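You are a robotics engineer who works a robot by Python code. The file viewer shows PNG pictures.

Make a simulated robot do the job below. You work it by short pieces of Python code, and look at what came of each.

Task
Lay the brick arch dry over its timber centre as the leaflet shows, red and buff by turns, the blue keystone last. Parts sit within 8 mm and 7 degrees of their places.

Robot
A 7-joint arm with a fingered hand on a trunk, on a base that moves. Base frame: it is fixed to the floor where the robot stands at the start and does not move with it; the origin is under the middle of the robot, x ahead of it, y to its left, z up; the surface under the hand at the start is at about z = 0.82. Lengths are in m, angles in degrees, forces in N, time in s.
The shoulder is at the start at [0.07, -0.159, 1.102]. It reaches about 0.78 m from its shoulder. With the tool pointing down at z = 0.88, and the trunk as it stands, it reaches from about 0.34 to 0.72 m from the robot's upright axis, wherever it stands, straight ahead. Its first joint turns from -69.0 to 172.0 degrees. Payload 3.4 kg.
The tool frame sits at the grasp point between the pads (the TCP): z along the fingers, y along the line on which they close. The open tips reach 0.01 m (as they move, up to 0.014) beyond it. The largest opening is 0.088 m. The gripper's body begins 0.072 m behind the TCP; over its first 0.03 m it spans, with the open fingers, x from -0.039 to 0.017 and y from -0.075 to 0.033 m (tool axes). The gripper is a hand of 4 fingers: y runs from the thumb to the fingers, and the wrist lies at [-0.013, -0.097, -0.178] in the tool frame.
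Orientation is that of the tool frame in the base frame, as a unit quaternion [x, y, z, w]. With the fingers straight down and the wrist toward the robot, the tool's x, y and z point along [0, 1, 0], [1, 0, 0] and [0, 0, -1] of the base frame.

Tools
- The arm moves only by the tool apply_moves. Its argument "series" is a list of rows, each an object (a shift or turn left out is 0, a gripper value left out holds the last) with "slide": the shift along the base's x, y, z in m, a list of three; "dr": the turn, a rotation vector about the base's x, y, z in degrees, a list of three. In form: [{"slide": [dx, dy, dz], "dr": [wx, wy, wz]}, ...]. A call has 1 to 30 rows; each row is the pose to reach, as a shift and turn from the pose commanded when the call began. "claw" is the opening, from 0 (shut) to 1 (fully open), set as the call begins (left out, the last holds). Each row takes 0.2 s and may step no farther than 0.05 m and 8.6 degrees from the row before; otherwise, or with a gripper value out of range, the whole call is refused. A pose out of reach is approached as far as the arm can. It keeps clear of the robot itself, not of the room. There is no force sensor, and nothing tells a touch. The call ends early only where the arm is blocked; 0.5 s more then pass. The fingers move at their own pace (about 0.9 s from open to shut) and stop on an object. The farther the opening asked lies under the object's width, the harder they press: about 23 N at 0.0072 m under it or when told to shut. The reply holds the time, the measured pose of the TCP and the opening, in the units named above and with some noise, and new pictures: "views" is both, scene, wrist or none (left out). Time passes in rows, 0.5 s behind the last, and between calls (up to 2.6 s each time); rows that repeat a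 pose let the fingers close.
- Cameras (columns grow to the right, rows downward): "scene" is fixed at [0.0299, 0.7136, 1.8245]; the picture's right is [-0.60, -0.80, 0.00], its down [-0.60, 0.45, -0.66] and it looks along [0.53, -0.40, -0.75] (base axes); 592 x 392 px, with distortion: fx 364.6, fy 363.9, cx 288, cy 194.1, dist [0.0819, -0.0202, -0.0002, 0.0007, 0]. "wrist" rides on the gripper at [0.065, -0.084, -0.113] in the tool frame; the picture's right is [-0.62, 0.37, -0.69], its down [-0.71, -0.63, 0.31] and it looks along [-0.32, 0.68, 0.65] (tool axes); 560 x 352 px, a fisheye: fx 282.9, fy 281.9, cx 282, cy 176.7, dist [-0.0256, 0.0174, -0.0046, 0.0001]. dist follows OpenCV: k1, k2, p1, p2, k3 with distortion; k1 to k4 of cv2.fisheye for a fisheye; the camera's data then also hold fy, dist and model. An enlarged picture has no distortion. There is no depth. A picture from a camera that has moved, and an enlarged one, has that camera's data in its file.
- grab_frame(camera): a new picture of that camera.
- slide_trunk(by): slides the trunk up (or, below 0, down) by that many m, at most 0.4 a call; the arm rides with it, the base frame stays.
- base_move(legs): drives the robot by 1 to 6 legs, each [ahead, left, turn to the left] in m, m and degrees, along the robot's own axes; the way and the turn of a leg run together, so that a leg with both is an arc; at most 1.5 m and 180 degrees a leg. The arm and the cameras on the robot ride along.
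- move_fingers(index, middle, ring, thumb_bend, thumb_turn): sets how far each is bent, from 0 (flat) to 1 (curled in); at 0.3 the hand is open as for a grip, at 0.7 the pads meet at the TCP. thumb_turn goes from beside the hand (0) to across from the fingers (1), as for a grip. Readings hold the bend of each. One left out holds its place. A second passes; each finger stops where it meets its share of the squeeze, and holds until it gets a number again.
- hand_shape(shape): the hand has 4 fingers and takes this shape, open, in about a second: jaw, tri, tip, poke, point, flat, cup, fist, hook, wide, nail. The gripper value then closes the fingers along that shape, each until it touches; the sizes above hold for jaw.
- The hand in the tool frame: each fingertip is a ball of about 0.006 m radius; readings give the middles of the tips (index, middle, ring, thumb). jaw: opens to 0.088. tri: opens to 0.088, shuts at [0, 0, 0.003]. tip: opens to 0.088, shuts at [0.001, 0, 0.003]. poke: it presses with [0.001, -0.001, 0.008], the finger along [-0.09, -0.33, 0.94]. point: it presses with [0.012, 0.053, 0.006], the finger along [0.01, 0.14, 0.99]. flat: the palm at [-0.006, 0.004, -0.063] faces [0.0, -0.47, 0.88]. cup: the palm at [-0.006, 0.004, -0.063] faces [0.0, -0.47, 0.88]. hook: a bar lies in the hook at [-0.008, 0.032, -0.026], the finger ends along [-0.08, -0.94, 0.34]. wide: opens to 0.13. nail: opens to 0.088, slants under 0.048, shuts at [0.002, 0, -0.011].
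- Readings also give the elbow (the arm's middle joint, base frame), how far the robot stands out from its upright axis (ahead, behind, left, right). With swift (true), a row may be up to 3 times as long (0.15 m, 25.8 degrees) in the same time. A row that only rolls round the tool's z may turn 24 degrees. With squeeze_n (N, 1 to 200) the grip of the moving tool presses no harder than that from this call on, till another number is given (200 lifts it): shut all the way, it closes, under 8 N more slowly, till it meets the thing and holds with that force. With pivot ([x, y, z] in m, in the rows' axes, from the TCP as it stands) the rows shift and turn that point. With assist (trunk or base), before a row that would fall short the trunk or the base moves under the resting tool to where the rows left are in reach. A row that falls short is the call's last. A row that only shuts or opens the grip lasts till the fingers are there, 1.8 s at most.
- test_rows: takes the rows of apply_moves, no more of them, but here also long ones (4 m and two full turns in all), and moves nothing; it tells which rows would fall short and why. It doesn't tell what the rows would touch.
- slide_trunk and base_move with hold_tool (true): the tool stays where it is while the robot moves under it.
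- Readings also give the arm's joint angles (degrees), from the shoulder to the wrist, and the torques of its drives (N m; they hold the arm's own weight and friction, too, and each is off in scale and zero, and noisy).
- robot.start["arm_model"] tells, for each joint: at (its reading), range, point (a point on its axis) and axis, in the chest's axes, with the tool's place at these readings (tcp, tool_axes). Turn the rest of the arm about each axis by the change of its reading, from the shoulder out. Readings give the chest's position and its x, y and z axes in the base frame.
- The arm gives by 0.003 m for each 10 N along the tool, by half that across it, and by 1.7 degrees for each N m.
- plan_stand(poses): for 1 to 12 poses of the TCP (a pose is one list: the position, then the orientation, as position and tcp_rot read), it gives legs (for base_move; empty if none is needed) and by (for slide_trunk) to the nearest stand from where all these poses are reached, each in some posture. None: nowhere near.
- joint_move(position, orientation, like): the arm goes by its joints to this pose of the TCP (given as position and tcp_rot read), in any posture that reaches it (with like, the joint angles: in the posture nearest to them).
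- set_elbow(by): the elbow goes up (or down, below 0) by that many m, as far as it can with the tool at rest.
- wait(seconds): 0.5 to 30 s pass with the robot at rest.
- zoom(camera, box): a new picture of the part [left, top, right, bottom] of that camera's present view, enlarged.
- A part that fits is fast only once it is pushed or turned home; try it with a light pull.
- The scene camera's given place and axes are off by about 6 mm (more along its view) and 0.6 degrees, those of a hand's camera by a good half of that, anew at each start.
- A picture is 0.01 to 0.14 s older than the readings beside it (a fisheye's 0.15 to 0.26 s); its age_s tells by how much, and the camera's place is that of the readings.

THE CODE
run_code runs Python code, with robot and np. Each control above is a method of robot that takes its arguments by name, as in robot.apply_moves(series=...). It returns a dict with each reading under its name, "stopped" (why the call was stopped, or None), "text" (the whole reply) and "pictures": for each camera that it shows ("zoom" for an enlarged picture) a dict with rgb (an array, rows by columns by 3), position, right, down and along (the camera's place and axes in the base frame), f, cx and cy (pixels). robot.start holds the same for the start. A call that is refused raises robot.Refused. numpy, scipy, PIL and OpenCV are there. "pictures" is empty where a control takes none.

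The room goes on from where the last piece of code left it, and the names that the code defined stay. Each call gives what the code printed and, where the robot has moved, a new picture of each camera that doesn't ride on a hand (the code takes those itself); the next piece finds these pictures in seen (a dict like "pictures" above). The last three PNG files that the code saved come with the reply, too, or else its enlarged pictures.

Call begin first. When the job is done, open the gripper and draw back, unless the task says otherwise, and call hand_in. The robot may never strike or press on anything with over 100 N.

Request:
begin()

```text
The code runs in /workdir/runs/start0.
time: 0.0
position: [0.3533, 0.1802, 1.1613]
tcp_rot: [0.708, 0.706, -0.001, 0.0]
finger_gap: 0.0875
shape: jaw
bend: [0.3, 0.3, 0.3, 0.3, 0.97]
fingertips: [[0.0049, 0.0492, 0.0016], [-0.0091, 0.0505, 0.0034], [-0.0225, 0.0504, 0.0002], [-0.0004, -0.0497, 0.0014]]
joint angles: [133.7, -1.8, 97.8, 90.0, 96.8, 97.5, -87.3]
joint torques: [7.2, 4.38, 3.71, -3.59, -0.41, -0.04, -0.08]
elbow: [0.2702, -0.1253, 1.2946]
trunk travel left (down, up): [-0.725, 0.115]
robot x, y, heading: [-0.0006, 0.0006, 0.1]
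stands out: [0.417, 0.225, 0.266, 0.226]
chest position: [0.0002, -0.0006, 1.1026]
chest axes: [[1.0, 0.0, -0.0004], [0.0, 1.0, 0.0002], [0.0004, -0.0002, 1.0]]
at 0 s; pictures: scene
```

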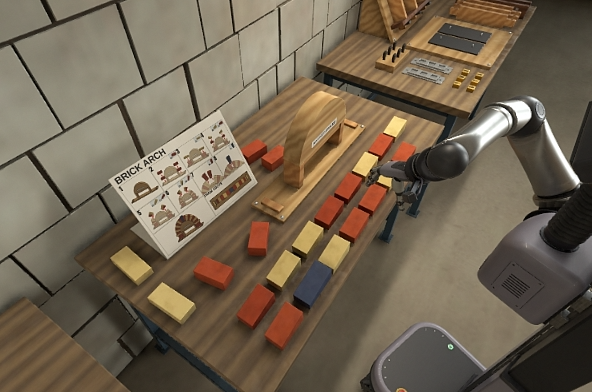

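```python
from PIL import Image
import cv2
def save(p,name,scale=1):
    im=Image.fromarray(np.asarray(p['rgb']).astype(np.uint8))
    if scale!=1: im=im.resize((int(im.width*scale),int(im.height*scale)),Image.LANCZOS)
    im.save(name)
print({k:(v if k!='pictures' else list(v)) for k,v in robot.start.items()})
r=robot.zoom(camera='scene',box=[100,105,270,265])
p=r['pictures']['zoom']; print(p['rgb'].shape,{k:v for k,v in p.items() if k!='rgb'})
save(p,'a.png',2)
r=robot.zoom(camera='scene',box=[230,80,400,230])
save(r['pictures']['zoom'],'b.png',2)
r=robot.grab_frame(camera='wrist')
p=r['pictures']['wrist'];print({k:v for k,v in p.items() if k!='rgb'})
save(p,'c.png',2)
```

```text
{'stopped': None, 'text': 'time: 0.0\nposition: [0.3533, 0.1802, 1.1613]\ntcp_rot: [0.708, 0.706, -0.001, 0.0]\nfinger_gap: 0.0875\nshape: jaw\nbend: [0.3, 0.3, 0.3, 0.3, 0.97]\nfingertips: [[0.0049, 0.0492, 0.0016], [-0.0091, 0.0505, 0.0034], [-0.0225, 0.0504, 0.0002], [-0.0004, -0.0497, 0.0014]]\njoint angles: [133.7, -1.8, 97.8, 90.0, 96.8, 97.5, -87.3]\njoint torques: [7.2, 4.38, 3.71, -3.59, -0.41, -0.04, -0.08]\nelbow: [0.2702, -0.1253, 1.2946]\ntrunk travel left (down, up): [-0.725, 0.115]\nrobot x, y, heading: [-0.0006, 0.0006, 0.1]\nstands out: [0.417, 0.225, 0.266, 0.226]\nchest position: [0.0002, -0.0006, 1.1026]\nchest axes: [[1.0, 0.0, -0.0004], [0.0, 1.0, 0.0002], [0.0004, -0.0002, 1.0]]', 'time': 0.0, 'position': [0.3533, 0.1802, 1.1613], 'tcp_rot': [0.708, 0.706, -0.001, 0.0], 'finger_gap': 0.0875, 'shape': 'jaw', 'bend': [0.3, 0.3, 0.3, 0.3, 0.97], 'fingertips': [[0.0049, 0.0492, 0.0016], [-0.0091, 0.0505, 0.0034], [-0.0225, 0.0504, 0.0002], [-0.0004, -0.0497, 0.0014]], 'joint angles': [133.7, -1.8, 97.8, 90.0, 96.8, 97.5, -87.3], 'joint torques': [7.2, 4.38, 3.71, -3.59, -0.41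, -0.04, -0.08], 'elbow': [0.2702, -0.1253, 1.2946], 'trunk travel left (down, up)': [-0.725, 0.115], 'robot x, y, heading': [-0.0006, 0.0006, 0.1], 'stands out': [0.417, 0.225, 0.266, 0.226], 'chest position': [0.0002, -0.0006, 1.1026], 'chest axes': [[1.0, 0.0, -0.0004], [0.0, 1.0, 0.0002], [0.0004, -0.0002, 1.0]], 'pictures': ['scene', 'wrist'], 'arm_model': {'at': [133.72, -1.79, 97.75, 89.99, 96.81, 97.5, -87.26], 'range': [[-66.0, 170.0], [-23.0, 147.0], [-147.0, 147.0], [2.0, 144.0], [-164.0, 164.0], [-115.0, 115.0], [-172.0, 172.0]], 'point': [[0.0696, -0.0919, 0.0003], [0.0696, -0.1586, 0.0003], [0.1302, -0.1559, 0.0583], [0.2683, -0.1215, 0.1958], [0.2781, -0.028, 0.2226], [0.2551, 0.1689, 0.2377], [0.2882, 0.1689, 0.1938]], 'axis': [[0.0, -1.0, 0.0002], [0.6914, -0.0002, -0.7225], [0.7221, 0.0314, 0.6911], [-0.682, -0.1347, 0.7188], [-0.1155, 0.9904, 0.076], [-0.7979, -0.0469, -0.6009], [0.6016, -0.0004, -0.7988]], 'slides': [False, False, False, False, False, False, False], 'tcp': [0.352, 0.1814, 0.0599], 'tool_axes': [[0.0009, 1.0, 0.0002], [1.0, -0.0009, -0.0003], [-0.0003, 0.0002, -1.0]]}}
(393, 592, 3) {'position': array([0.0299, 0.7136, 1.8245]), 'right': array([-0.6023, -0.7983,  0.    ]), 'down': array([-0.5967,  0.4502, -0.6643]), 'along': array([ 0.5303, -0.4001, -0.7475]), 'f': 896.2, 'cx': 544.8, 'cy': 218.3, 'age_s': 0.034}
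{'position': array([0.2693, 0.2461, 1.2732]), 'right': array([ 0.3681, -0.6203,  0.6927]), 'down': array([-0.6307, -0.714 , -0.3041]), 'along': array([ 0.6832, -0.3249, -0.654 ]), 'f': 282.9, 'cx': 282.0, 'cy': 176.7, 'fy': 281.9, 'dist': array([-0.0256,  0.0174, -0.0046,  0.0001]), 'model': 'fisheye', 'age_s': 0.207}
at 0 s; pictures: a.png, b.png, c.png
```

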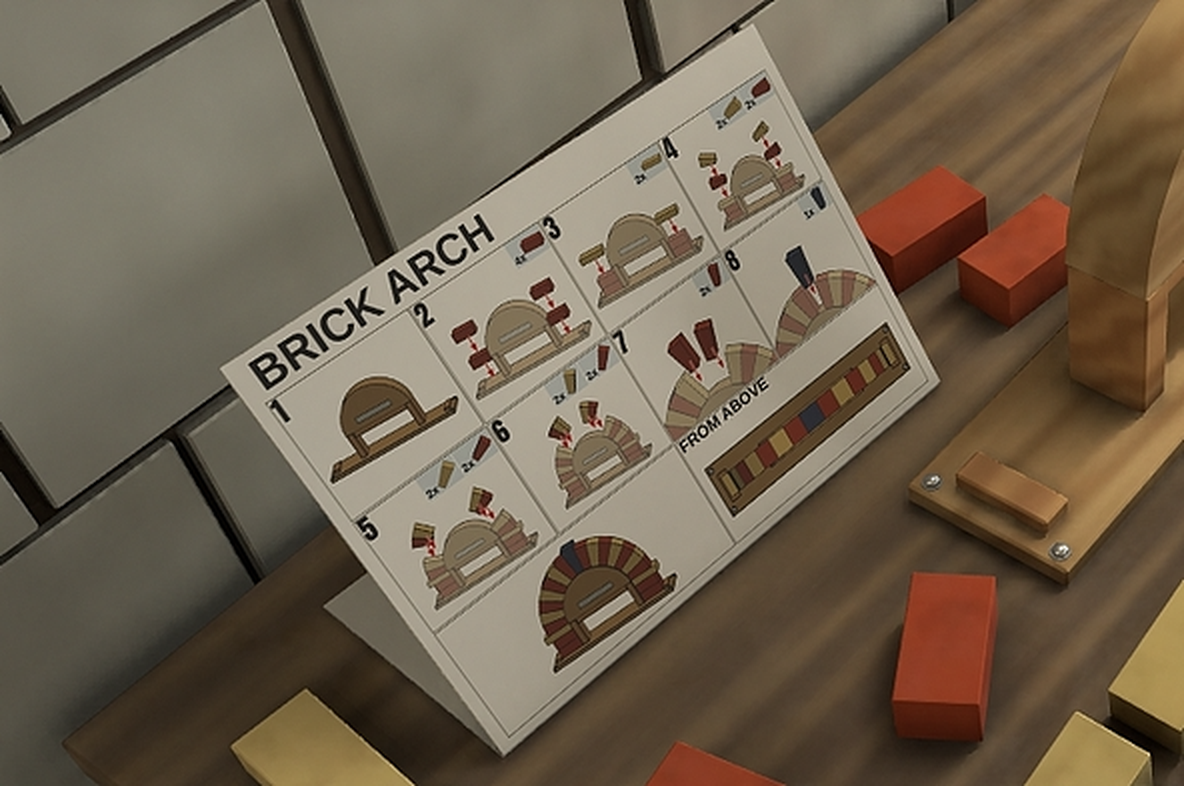

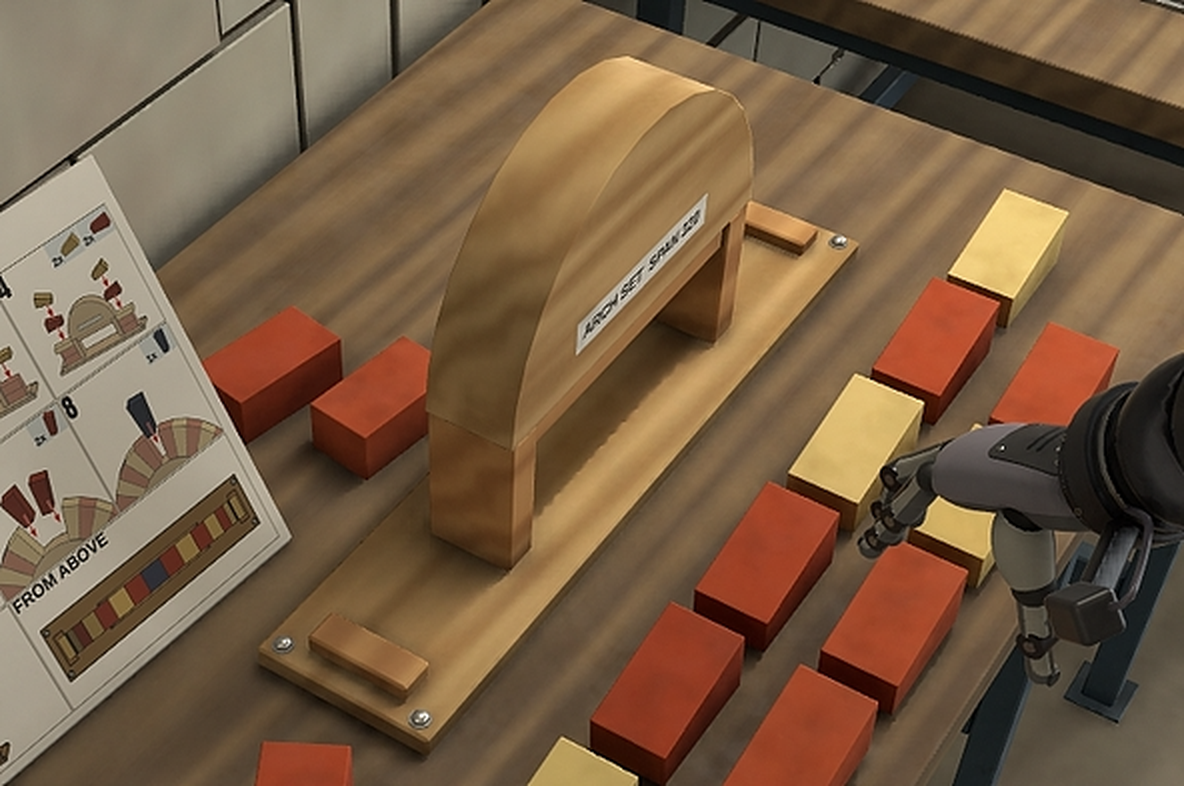

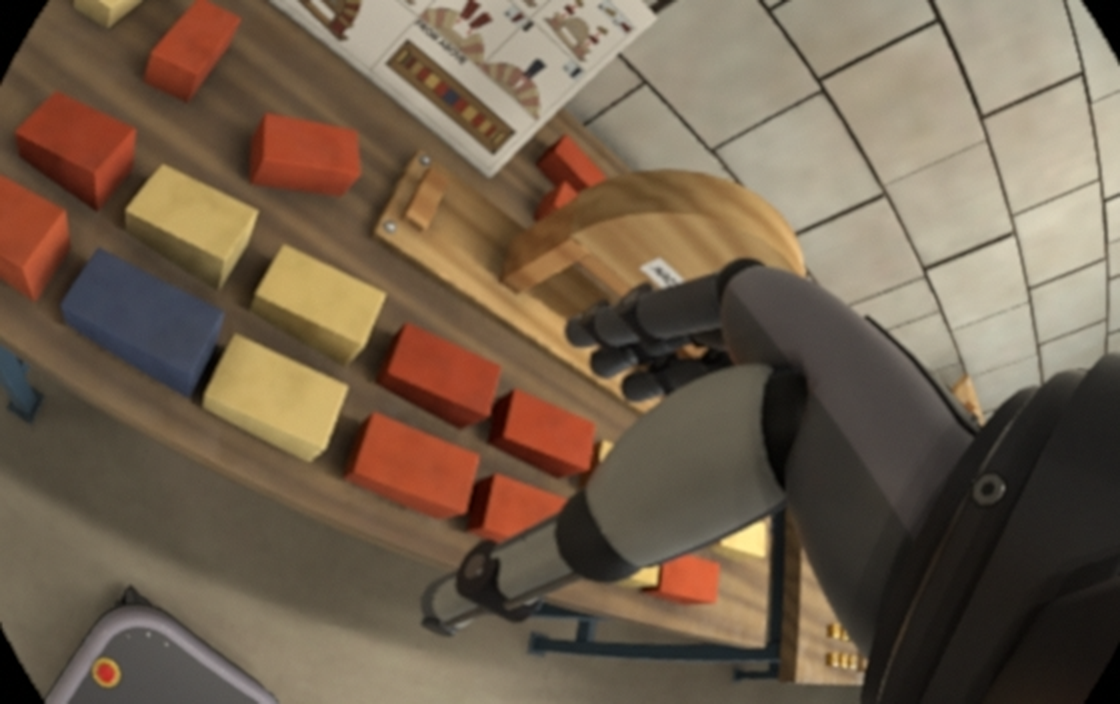

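```python
def zm(box,name,cam='scene',s=2):
    p=robot.zoom(camera=cam,box=box)['pictures']['zoom']; save(p,name,s); return p
zm([120,150,200,205],'a.png')
zm([175,115,255,185],'b.png')
zm([140,180,240,250],'c.png')
```

```text
at 0 s; pictures: a.png, b.png, c.png
```

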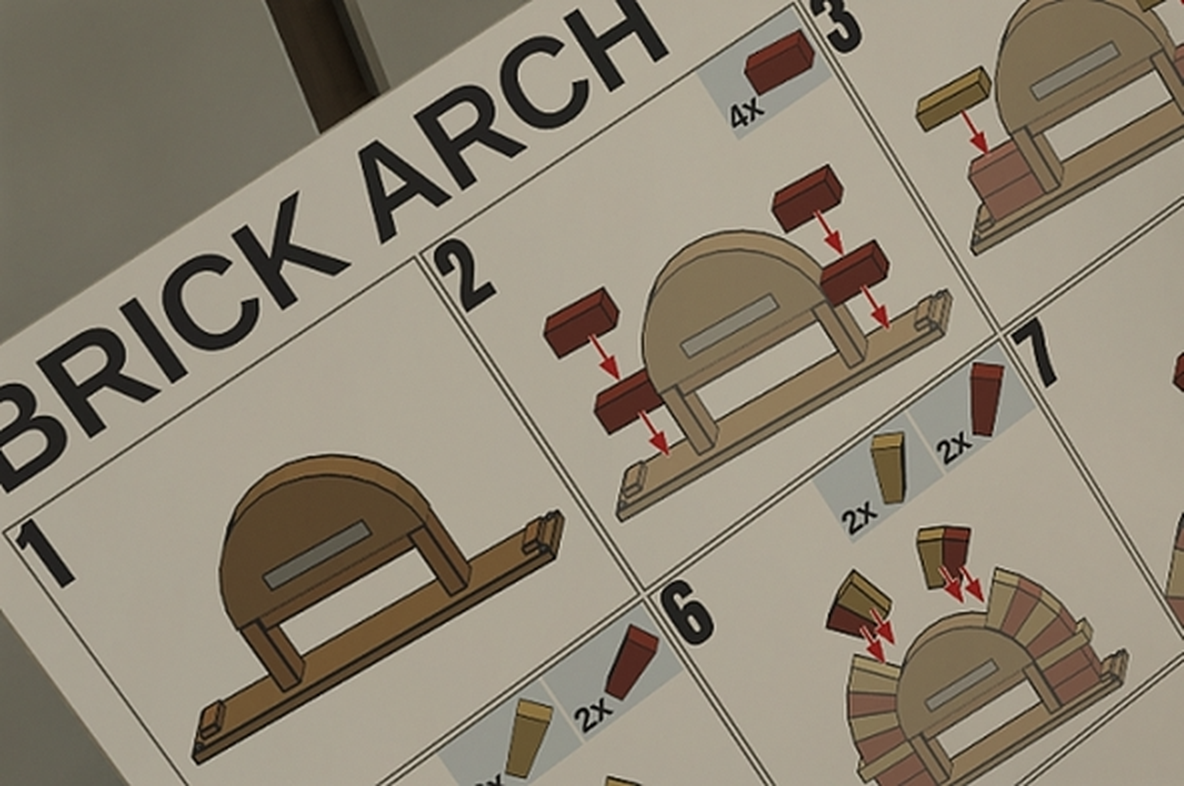

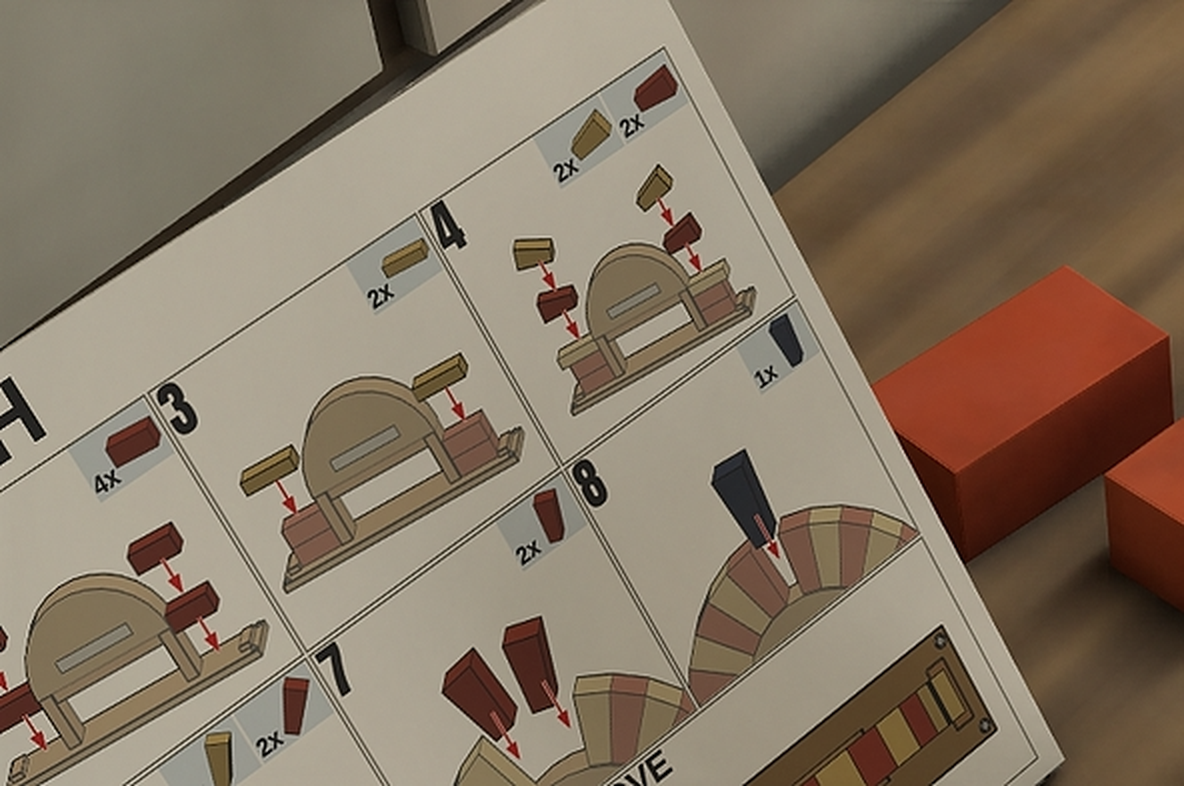

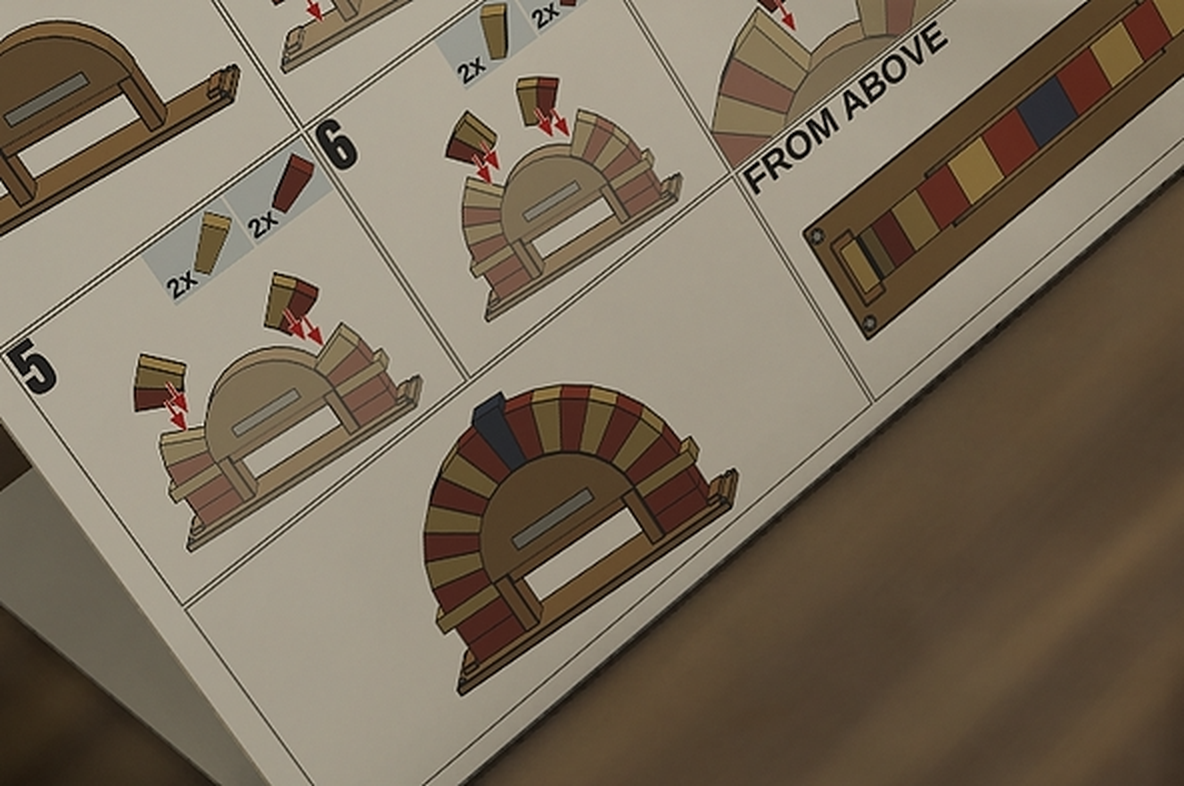

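```python
import time
S0=robot.start['pictures']['scene']
print({k:v for k,v in S0.items() if k!='rgb'})
# mosaic in undistorted pinhole coordinates
F=2187.0
def mosaic(box,F=F):
    l,t,r_,b=box
    tiles=[]
    xs=np.arange(l,r_,88); ys=np.arange(t,b,56)
    for y in ys:
        for x in xs:
            x2=min(x,592-98); y2=min(y,392-65)
            p=robot.zoom(camera='scene',box=[int(x2),int(y2),int(x2+98),int(y2+65)])['pictures']['zoom']
            tiles.append(p)
    ext=[]
    for p in tiles:
        h,w=p['rgb'].shape[:2]
        ext+= [[(0-p['cx'])/p['f'],(0-p['cy'])/p['f']],[(w-p['cx'])/p['f'],(h-p['cy'])/p['f']]]
    ext=np.array(ext); mn=ext.min(0); mx=ext.max(0)
    W,H=((mx-mn)*F).astype(int); cx,cy=-mn*F
    acc=np.zeros((H,W,3),np.float32); wt=np.zeros((H,W),np.float32)
    for p in tiles:
        s=F/p['f']; M=np.array([[s,0,cx-s*p['cx']],[0,s,cy-s*p['cy']]])
        h,w=p['rgb'].shape[:2]
        ww=np.minimum.outer(np.minimum(np.arange(h),h-1-np.arange(h)),np.minimum(np.arange(w),w-1-np.arange(w))).astype(np.float32)
        a=cv2.warpAffine(p['rgb'].astype(np.float32),M,(int(W),int(H)),flags=cv2.INTER_CUBIC); b_=cv2.warpAffine(ww,M,(int(W),int(H)))
        acc+=a*b_[...,None]; wt+=b_
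    out=dict(tiles[0]); out.update(rgb=np.clip(acc/np.maximum(wt,1e-6)[...,None],0,255).astype(np.uint8),f=F,cx=cx,cy=cy)
    return out
t=time.time()
M0=mosaic([70,70,450,380]); print(time.time()-t,M0['rgb'].shape,M0['cx'],M0['cy'])
save(M0,'m0.png')
```

```text
{'position': array([0.0299, 0.7136, 1.8245]), 'right': array([-0.6023, -0.7983,  0.    ]), 'down': array([-0.5967,  0.4502, -0.6643]), 'along': array([ 0.5303, -0.4001, -0.7475]), 'f': 364.6, 'cx': 288.0, 'cy': 194.1, 'fy': 363.9, 'dist': array([ 0.0819, -0.0202, -0.0002,  0.0007,  0.    ]), 'model': 'radial', 'age_s': 0.034}
22.080952882766724 (1908, 2650, 3) 1286.7780232663001 740.2443007056269
at 0 s; pictures: none, as the robot has not moved
```

View /workdir/runs/start0/m0.png

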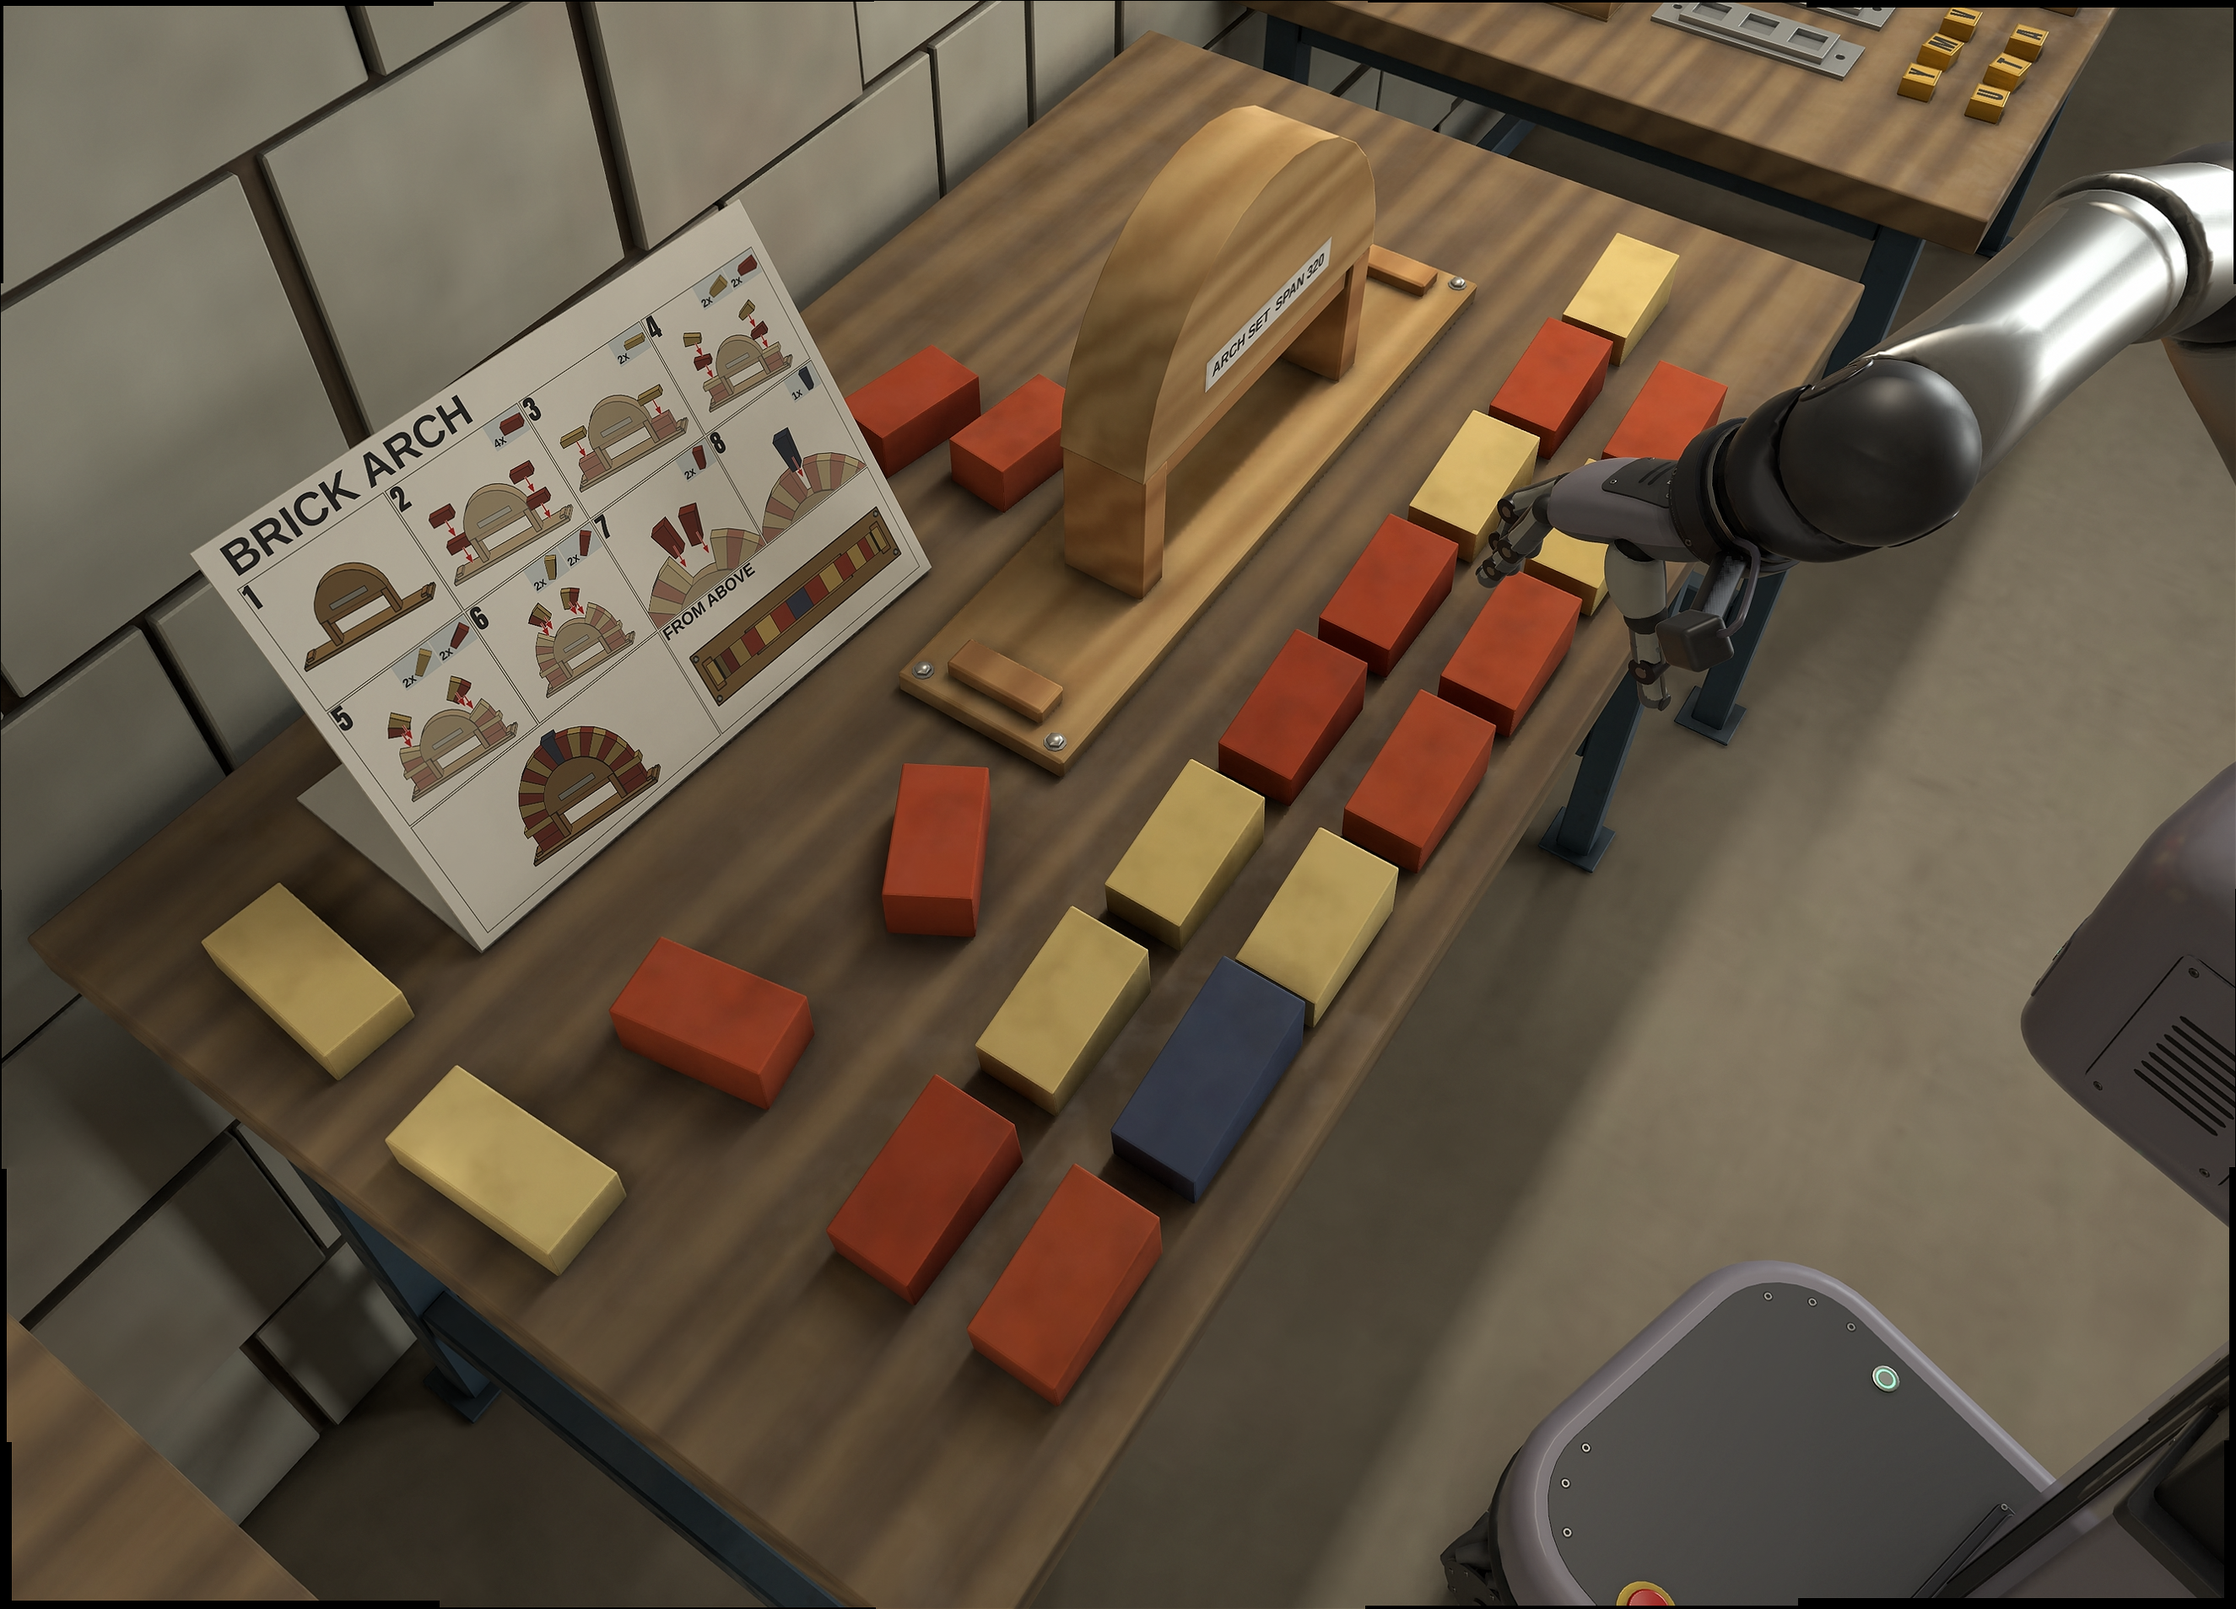

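```python
k=2650/2268
src=np.float32([[194,562],[749,203],[944,577],[490,965]])*k
dst=np.float32([[0,0],[2000,0],[2000,1500],[0,1500]])
L=cv2.warpPerspective(M0['rgb'],cv2.getPerspectiveTransform(src,dst),(2000,1500),flags=cv2.INTER_CUBIC)
Image.fromarray(np.clip(L*1.4,0,255).astype(np.uint8)).save('a.png')
def ray(p,u,v):
    d=np.array(p['along'])+np.array(p['right'])*(u-p['cx'])/p['f']+np.array(p['down'])*(v-p['cy'])/p['f']
    return d/np.linalg.norm(d)
def onz(p,u,v,z):
    d=ray(p,u,v); o=np.array(p['position']); return o+d*(z-o[2])/d[2]
for n,(u,v,z) in dict(t1=(30,952,.82),t2=(1168,31,.82),t3=(1890,290,.82),t4=(1030,1630,.82),b1=(913,697,.82),b2=(1078,788,.82),b3=(1497,302,.82),
   lf1=(490,965,.82),lf2=(944,577,.82),lf3=(301,810,.82),post1=(1081,572,.835),post2=(1159,608,.835),post3=(1178,585,.835),post4=(1358,387,.835),post5=(1373,369,.835),
   r1=(900,945,.82),r2=(989,951,.82),rb=(1019,519,.82),rb2=(965,483,.82),rb3=(896,484,.82),rb4=(994,417,.82),w1=(1073,1427,.82),w2=(1179,1266,.82),w3=(928,1324,.82),w4=(1036,1174,.82),w5=(1645,370,.82),i1=(343,1096,.82),i2=(419,1029,.82),i3=(567,1295,.82),i4=(634,1213,.82)).items():
    print(n,onz(M0,u*k,v*k,z).round(4))
```

```text
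t1 [0.9328 0.8693 0.82  ]
t2 [ 1.3492 -0.3659  0.82  ]
t3 [ 0.6497 -0.6017  0.82  ]
t4 [0.2448 0.595  0.82  ]
b1 [0.7743 0.3163 0.82  ]
b2 [0.6416 0.2716 0.82  ]
b3 [ 0.8411 -0.3209  0.82  ]
lf1 [0.7513 0.6443 0.82  ]
lf2 [0.857 0.235 0.82 ]
lf3 [0.937  0.6933 0.82  ]
post1 [0.7887 0.1596 0.835 ]
post2 [0.7265 0.1363 0.835 ]
post3 [0.736  0.1113 0.835 ]
post4 [ 0.8189 -0.1393  0.835 ]
post5 [ 0.828  -0.1639  0.835 ]
r1 [0.6103 0.4334 0.82  ]
r2 [0.5732 0.3915 0.82  ]
rb [0.873  0.1557 0.82  ]
rb2 [0.9303 0.1663 0.82  ]
rb3 [0.9615 0.2095 0.82  ]
rb4 [0.9793 0.1049 0.82  ]
w1 [0.3095 0.5211 0.82  ]
w2 [0.3437 0.4231 0.82  ]
w3 [0.4003 0.5516 0.82  ]
w4 [0.4352 0.4545 0.82  ]
w5 [ 0.7048 -0.3545  0.82  ]
i1 [0.7206 0.7517 0.82  ]
i2 [0.7356 0.6978 0.82  ]
i3 [0.5324 0.7002 0.82  ]
i4 [0.5526 0.6489 0.82  ]
at 0 s; pictures: a.png
```

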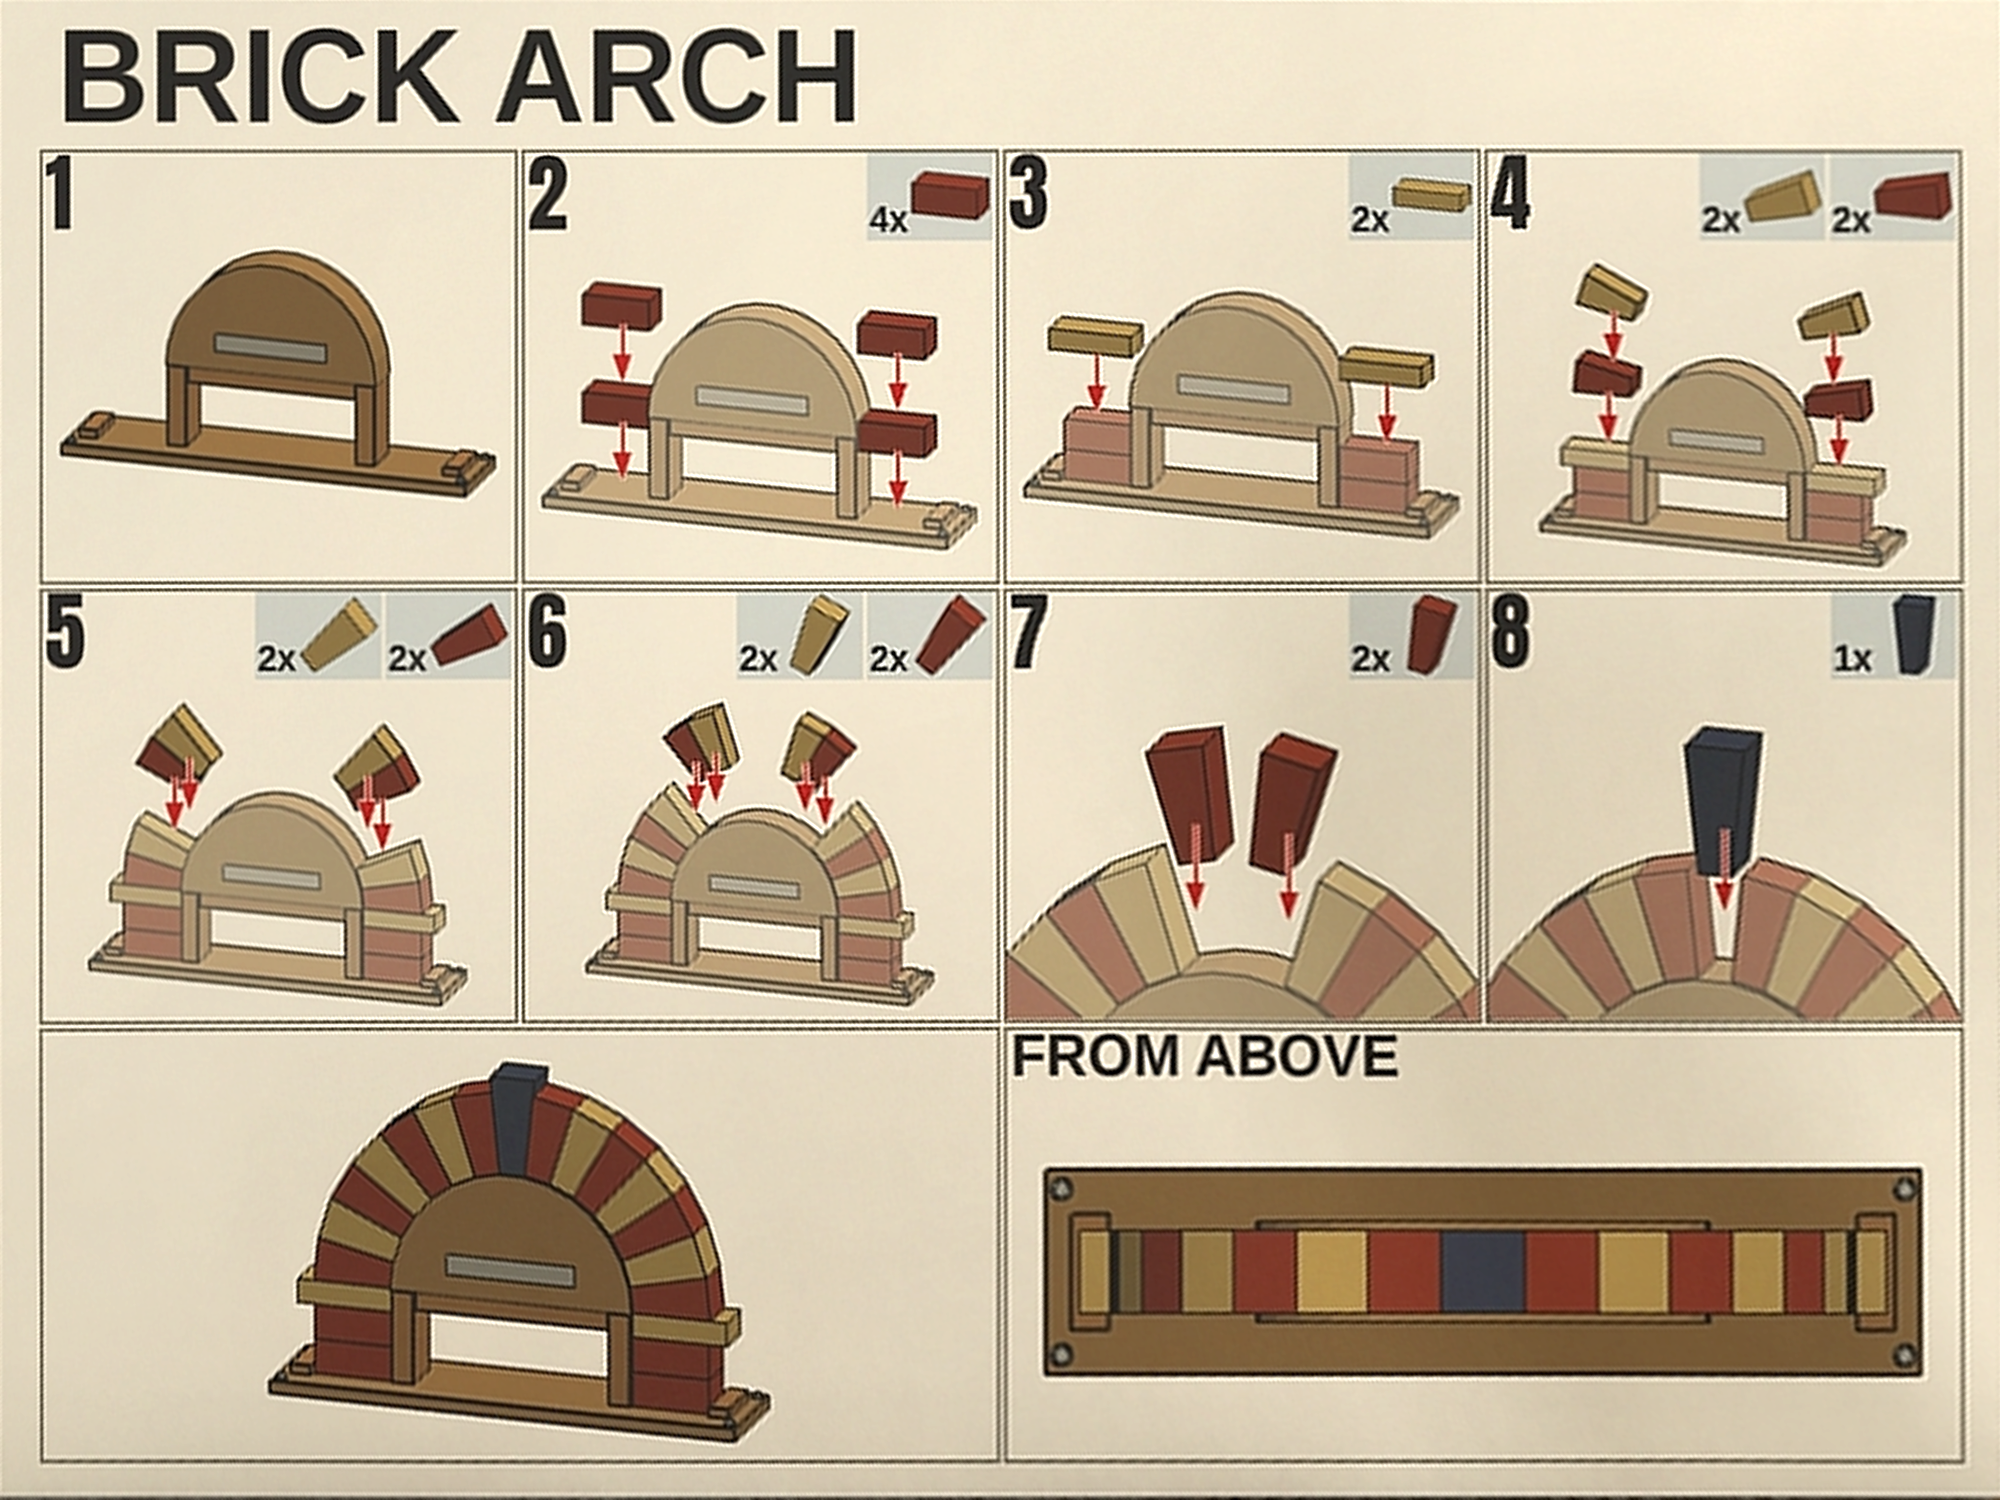

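```python
t=time.time()
p=zm([0,0,280,176],'a.png','wrist',2);print(p['rgb'].shape,{k:v for k,v in p.items() if k!='rgb'})
p=zm([170,60,310,148],'b.png','wrist',2);print(p['rgb'].shape,{k:v for k,v in p.items() if k!='rgb'})
p=zm([0,0,560,352],'c.png','wrist',2);print(p['rgb'].shape,{k:v for k,v in p.items() if k!='rgb'})
print(time.time()-t)
import os; print(os.cpu_count())
r=robot.grab_frame(camera='scene'); print(r['text']); print(r.keys())
```

```text
(560, 560, 3) {'position': array([0.2693, 0.2461, 1.2732]), 'right': array([ 0.3681, -0.6203,  0.6927]), 'down': array([-0.6307, -0.714 , -0.3041]), 'along': array([ 0.6832, -0.3249, -0.654 ]), 'f': 261.4, 'cx': 560.4, 'cy': 560.4, 'age_s': 0.207}
(560, 560, 3) {'position': array([0.2693, 0.2461, 1.2732]), 'right': array([ 0.3681, -0.6203,  0.6927]), 'down': array([-0.6307, -0.714 , -0.3041]), 'along': array([ 0.6832, -0.3249, -0.654 ]), 'f': 1008.5, 'cx': 453.1, 'cy': 568.5, 'age_s': 0.207}
(560, 560, 3) {'position': array([0.2693, 0.2461, 1.2732]), 'right': array([ 0.3681, -0.6203,  0.6927]), 'down': array([-0.6307, -0.714 , -0.3041]), 'along': array([ 0.6832, -0.3249, -0.654 ]), 'f': 130.6, 'cx': 279.8, 'cy': 279.8, 'age_s': 0.207}
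4.840821027755737
2
taken
dict_keys(['stopped', 'text', 'taken', 'pictures'])
at 0 s; pictures: a.png, b.png, c.png
```

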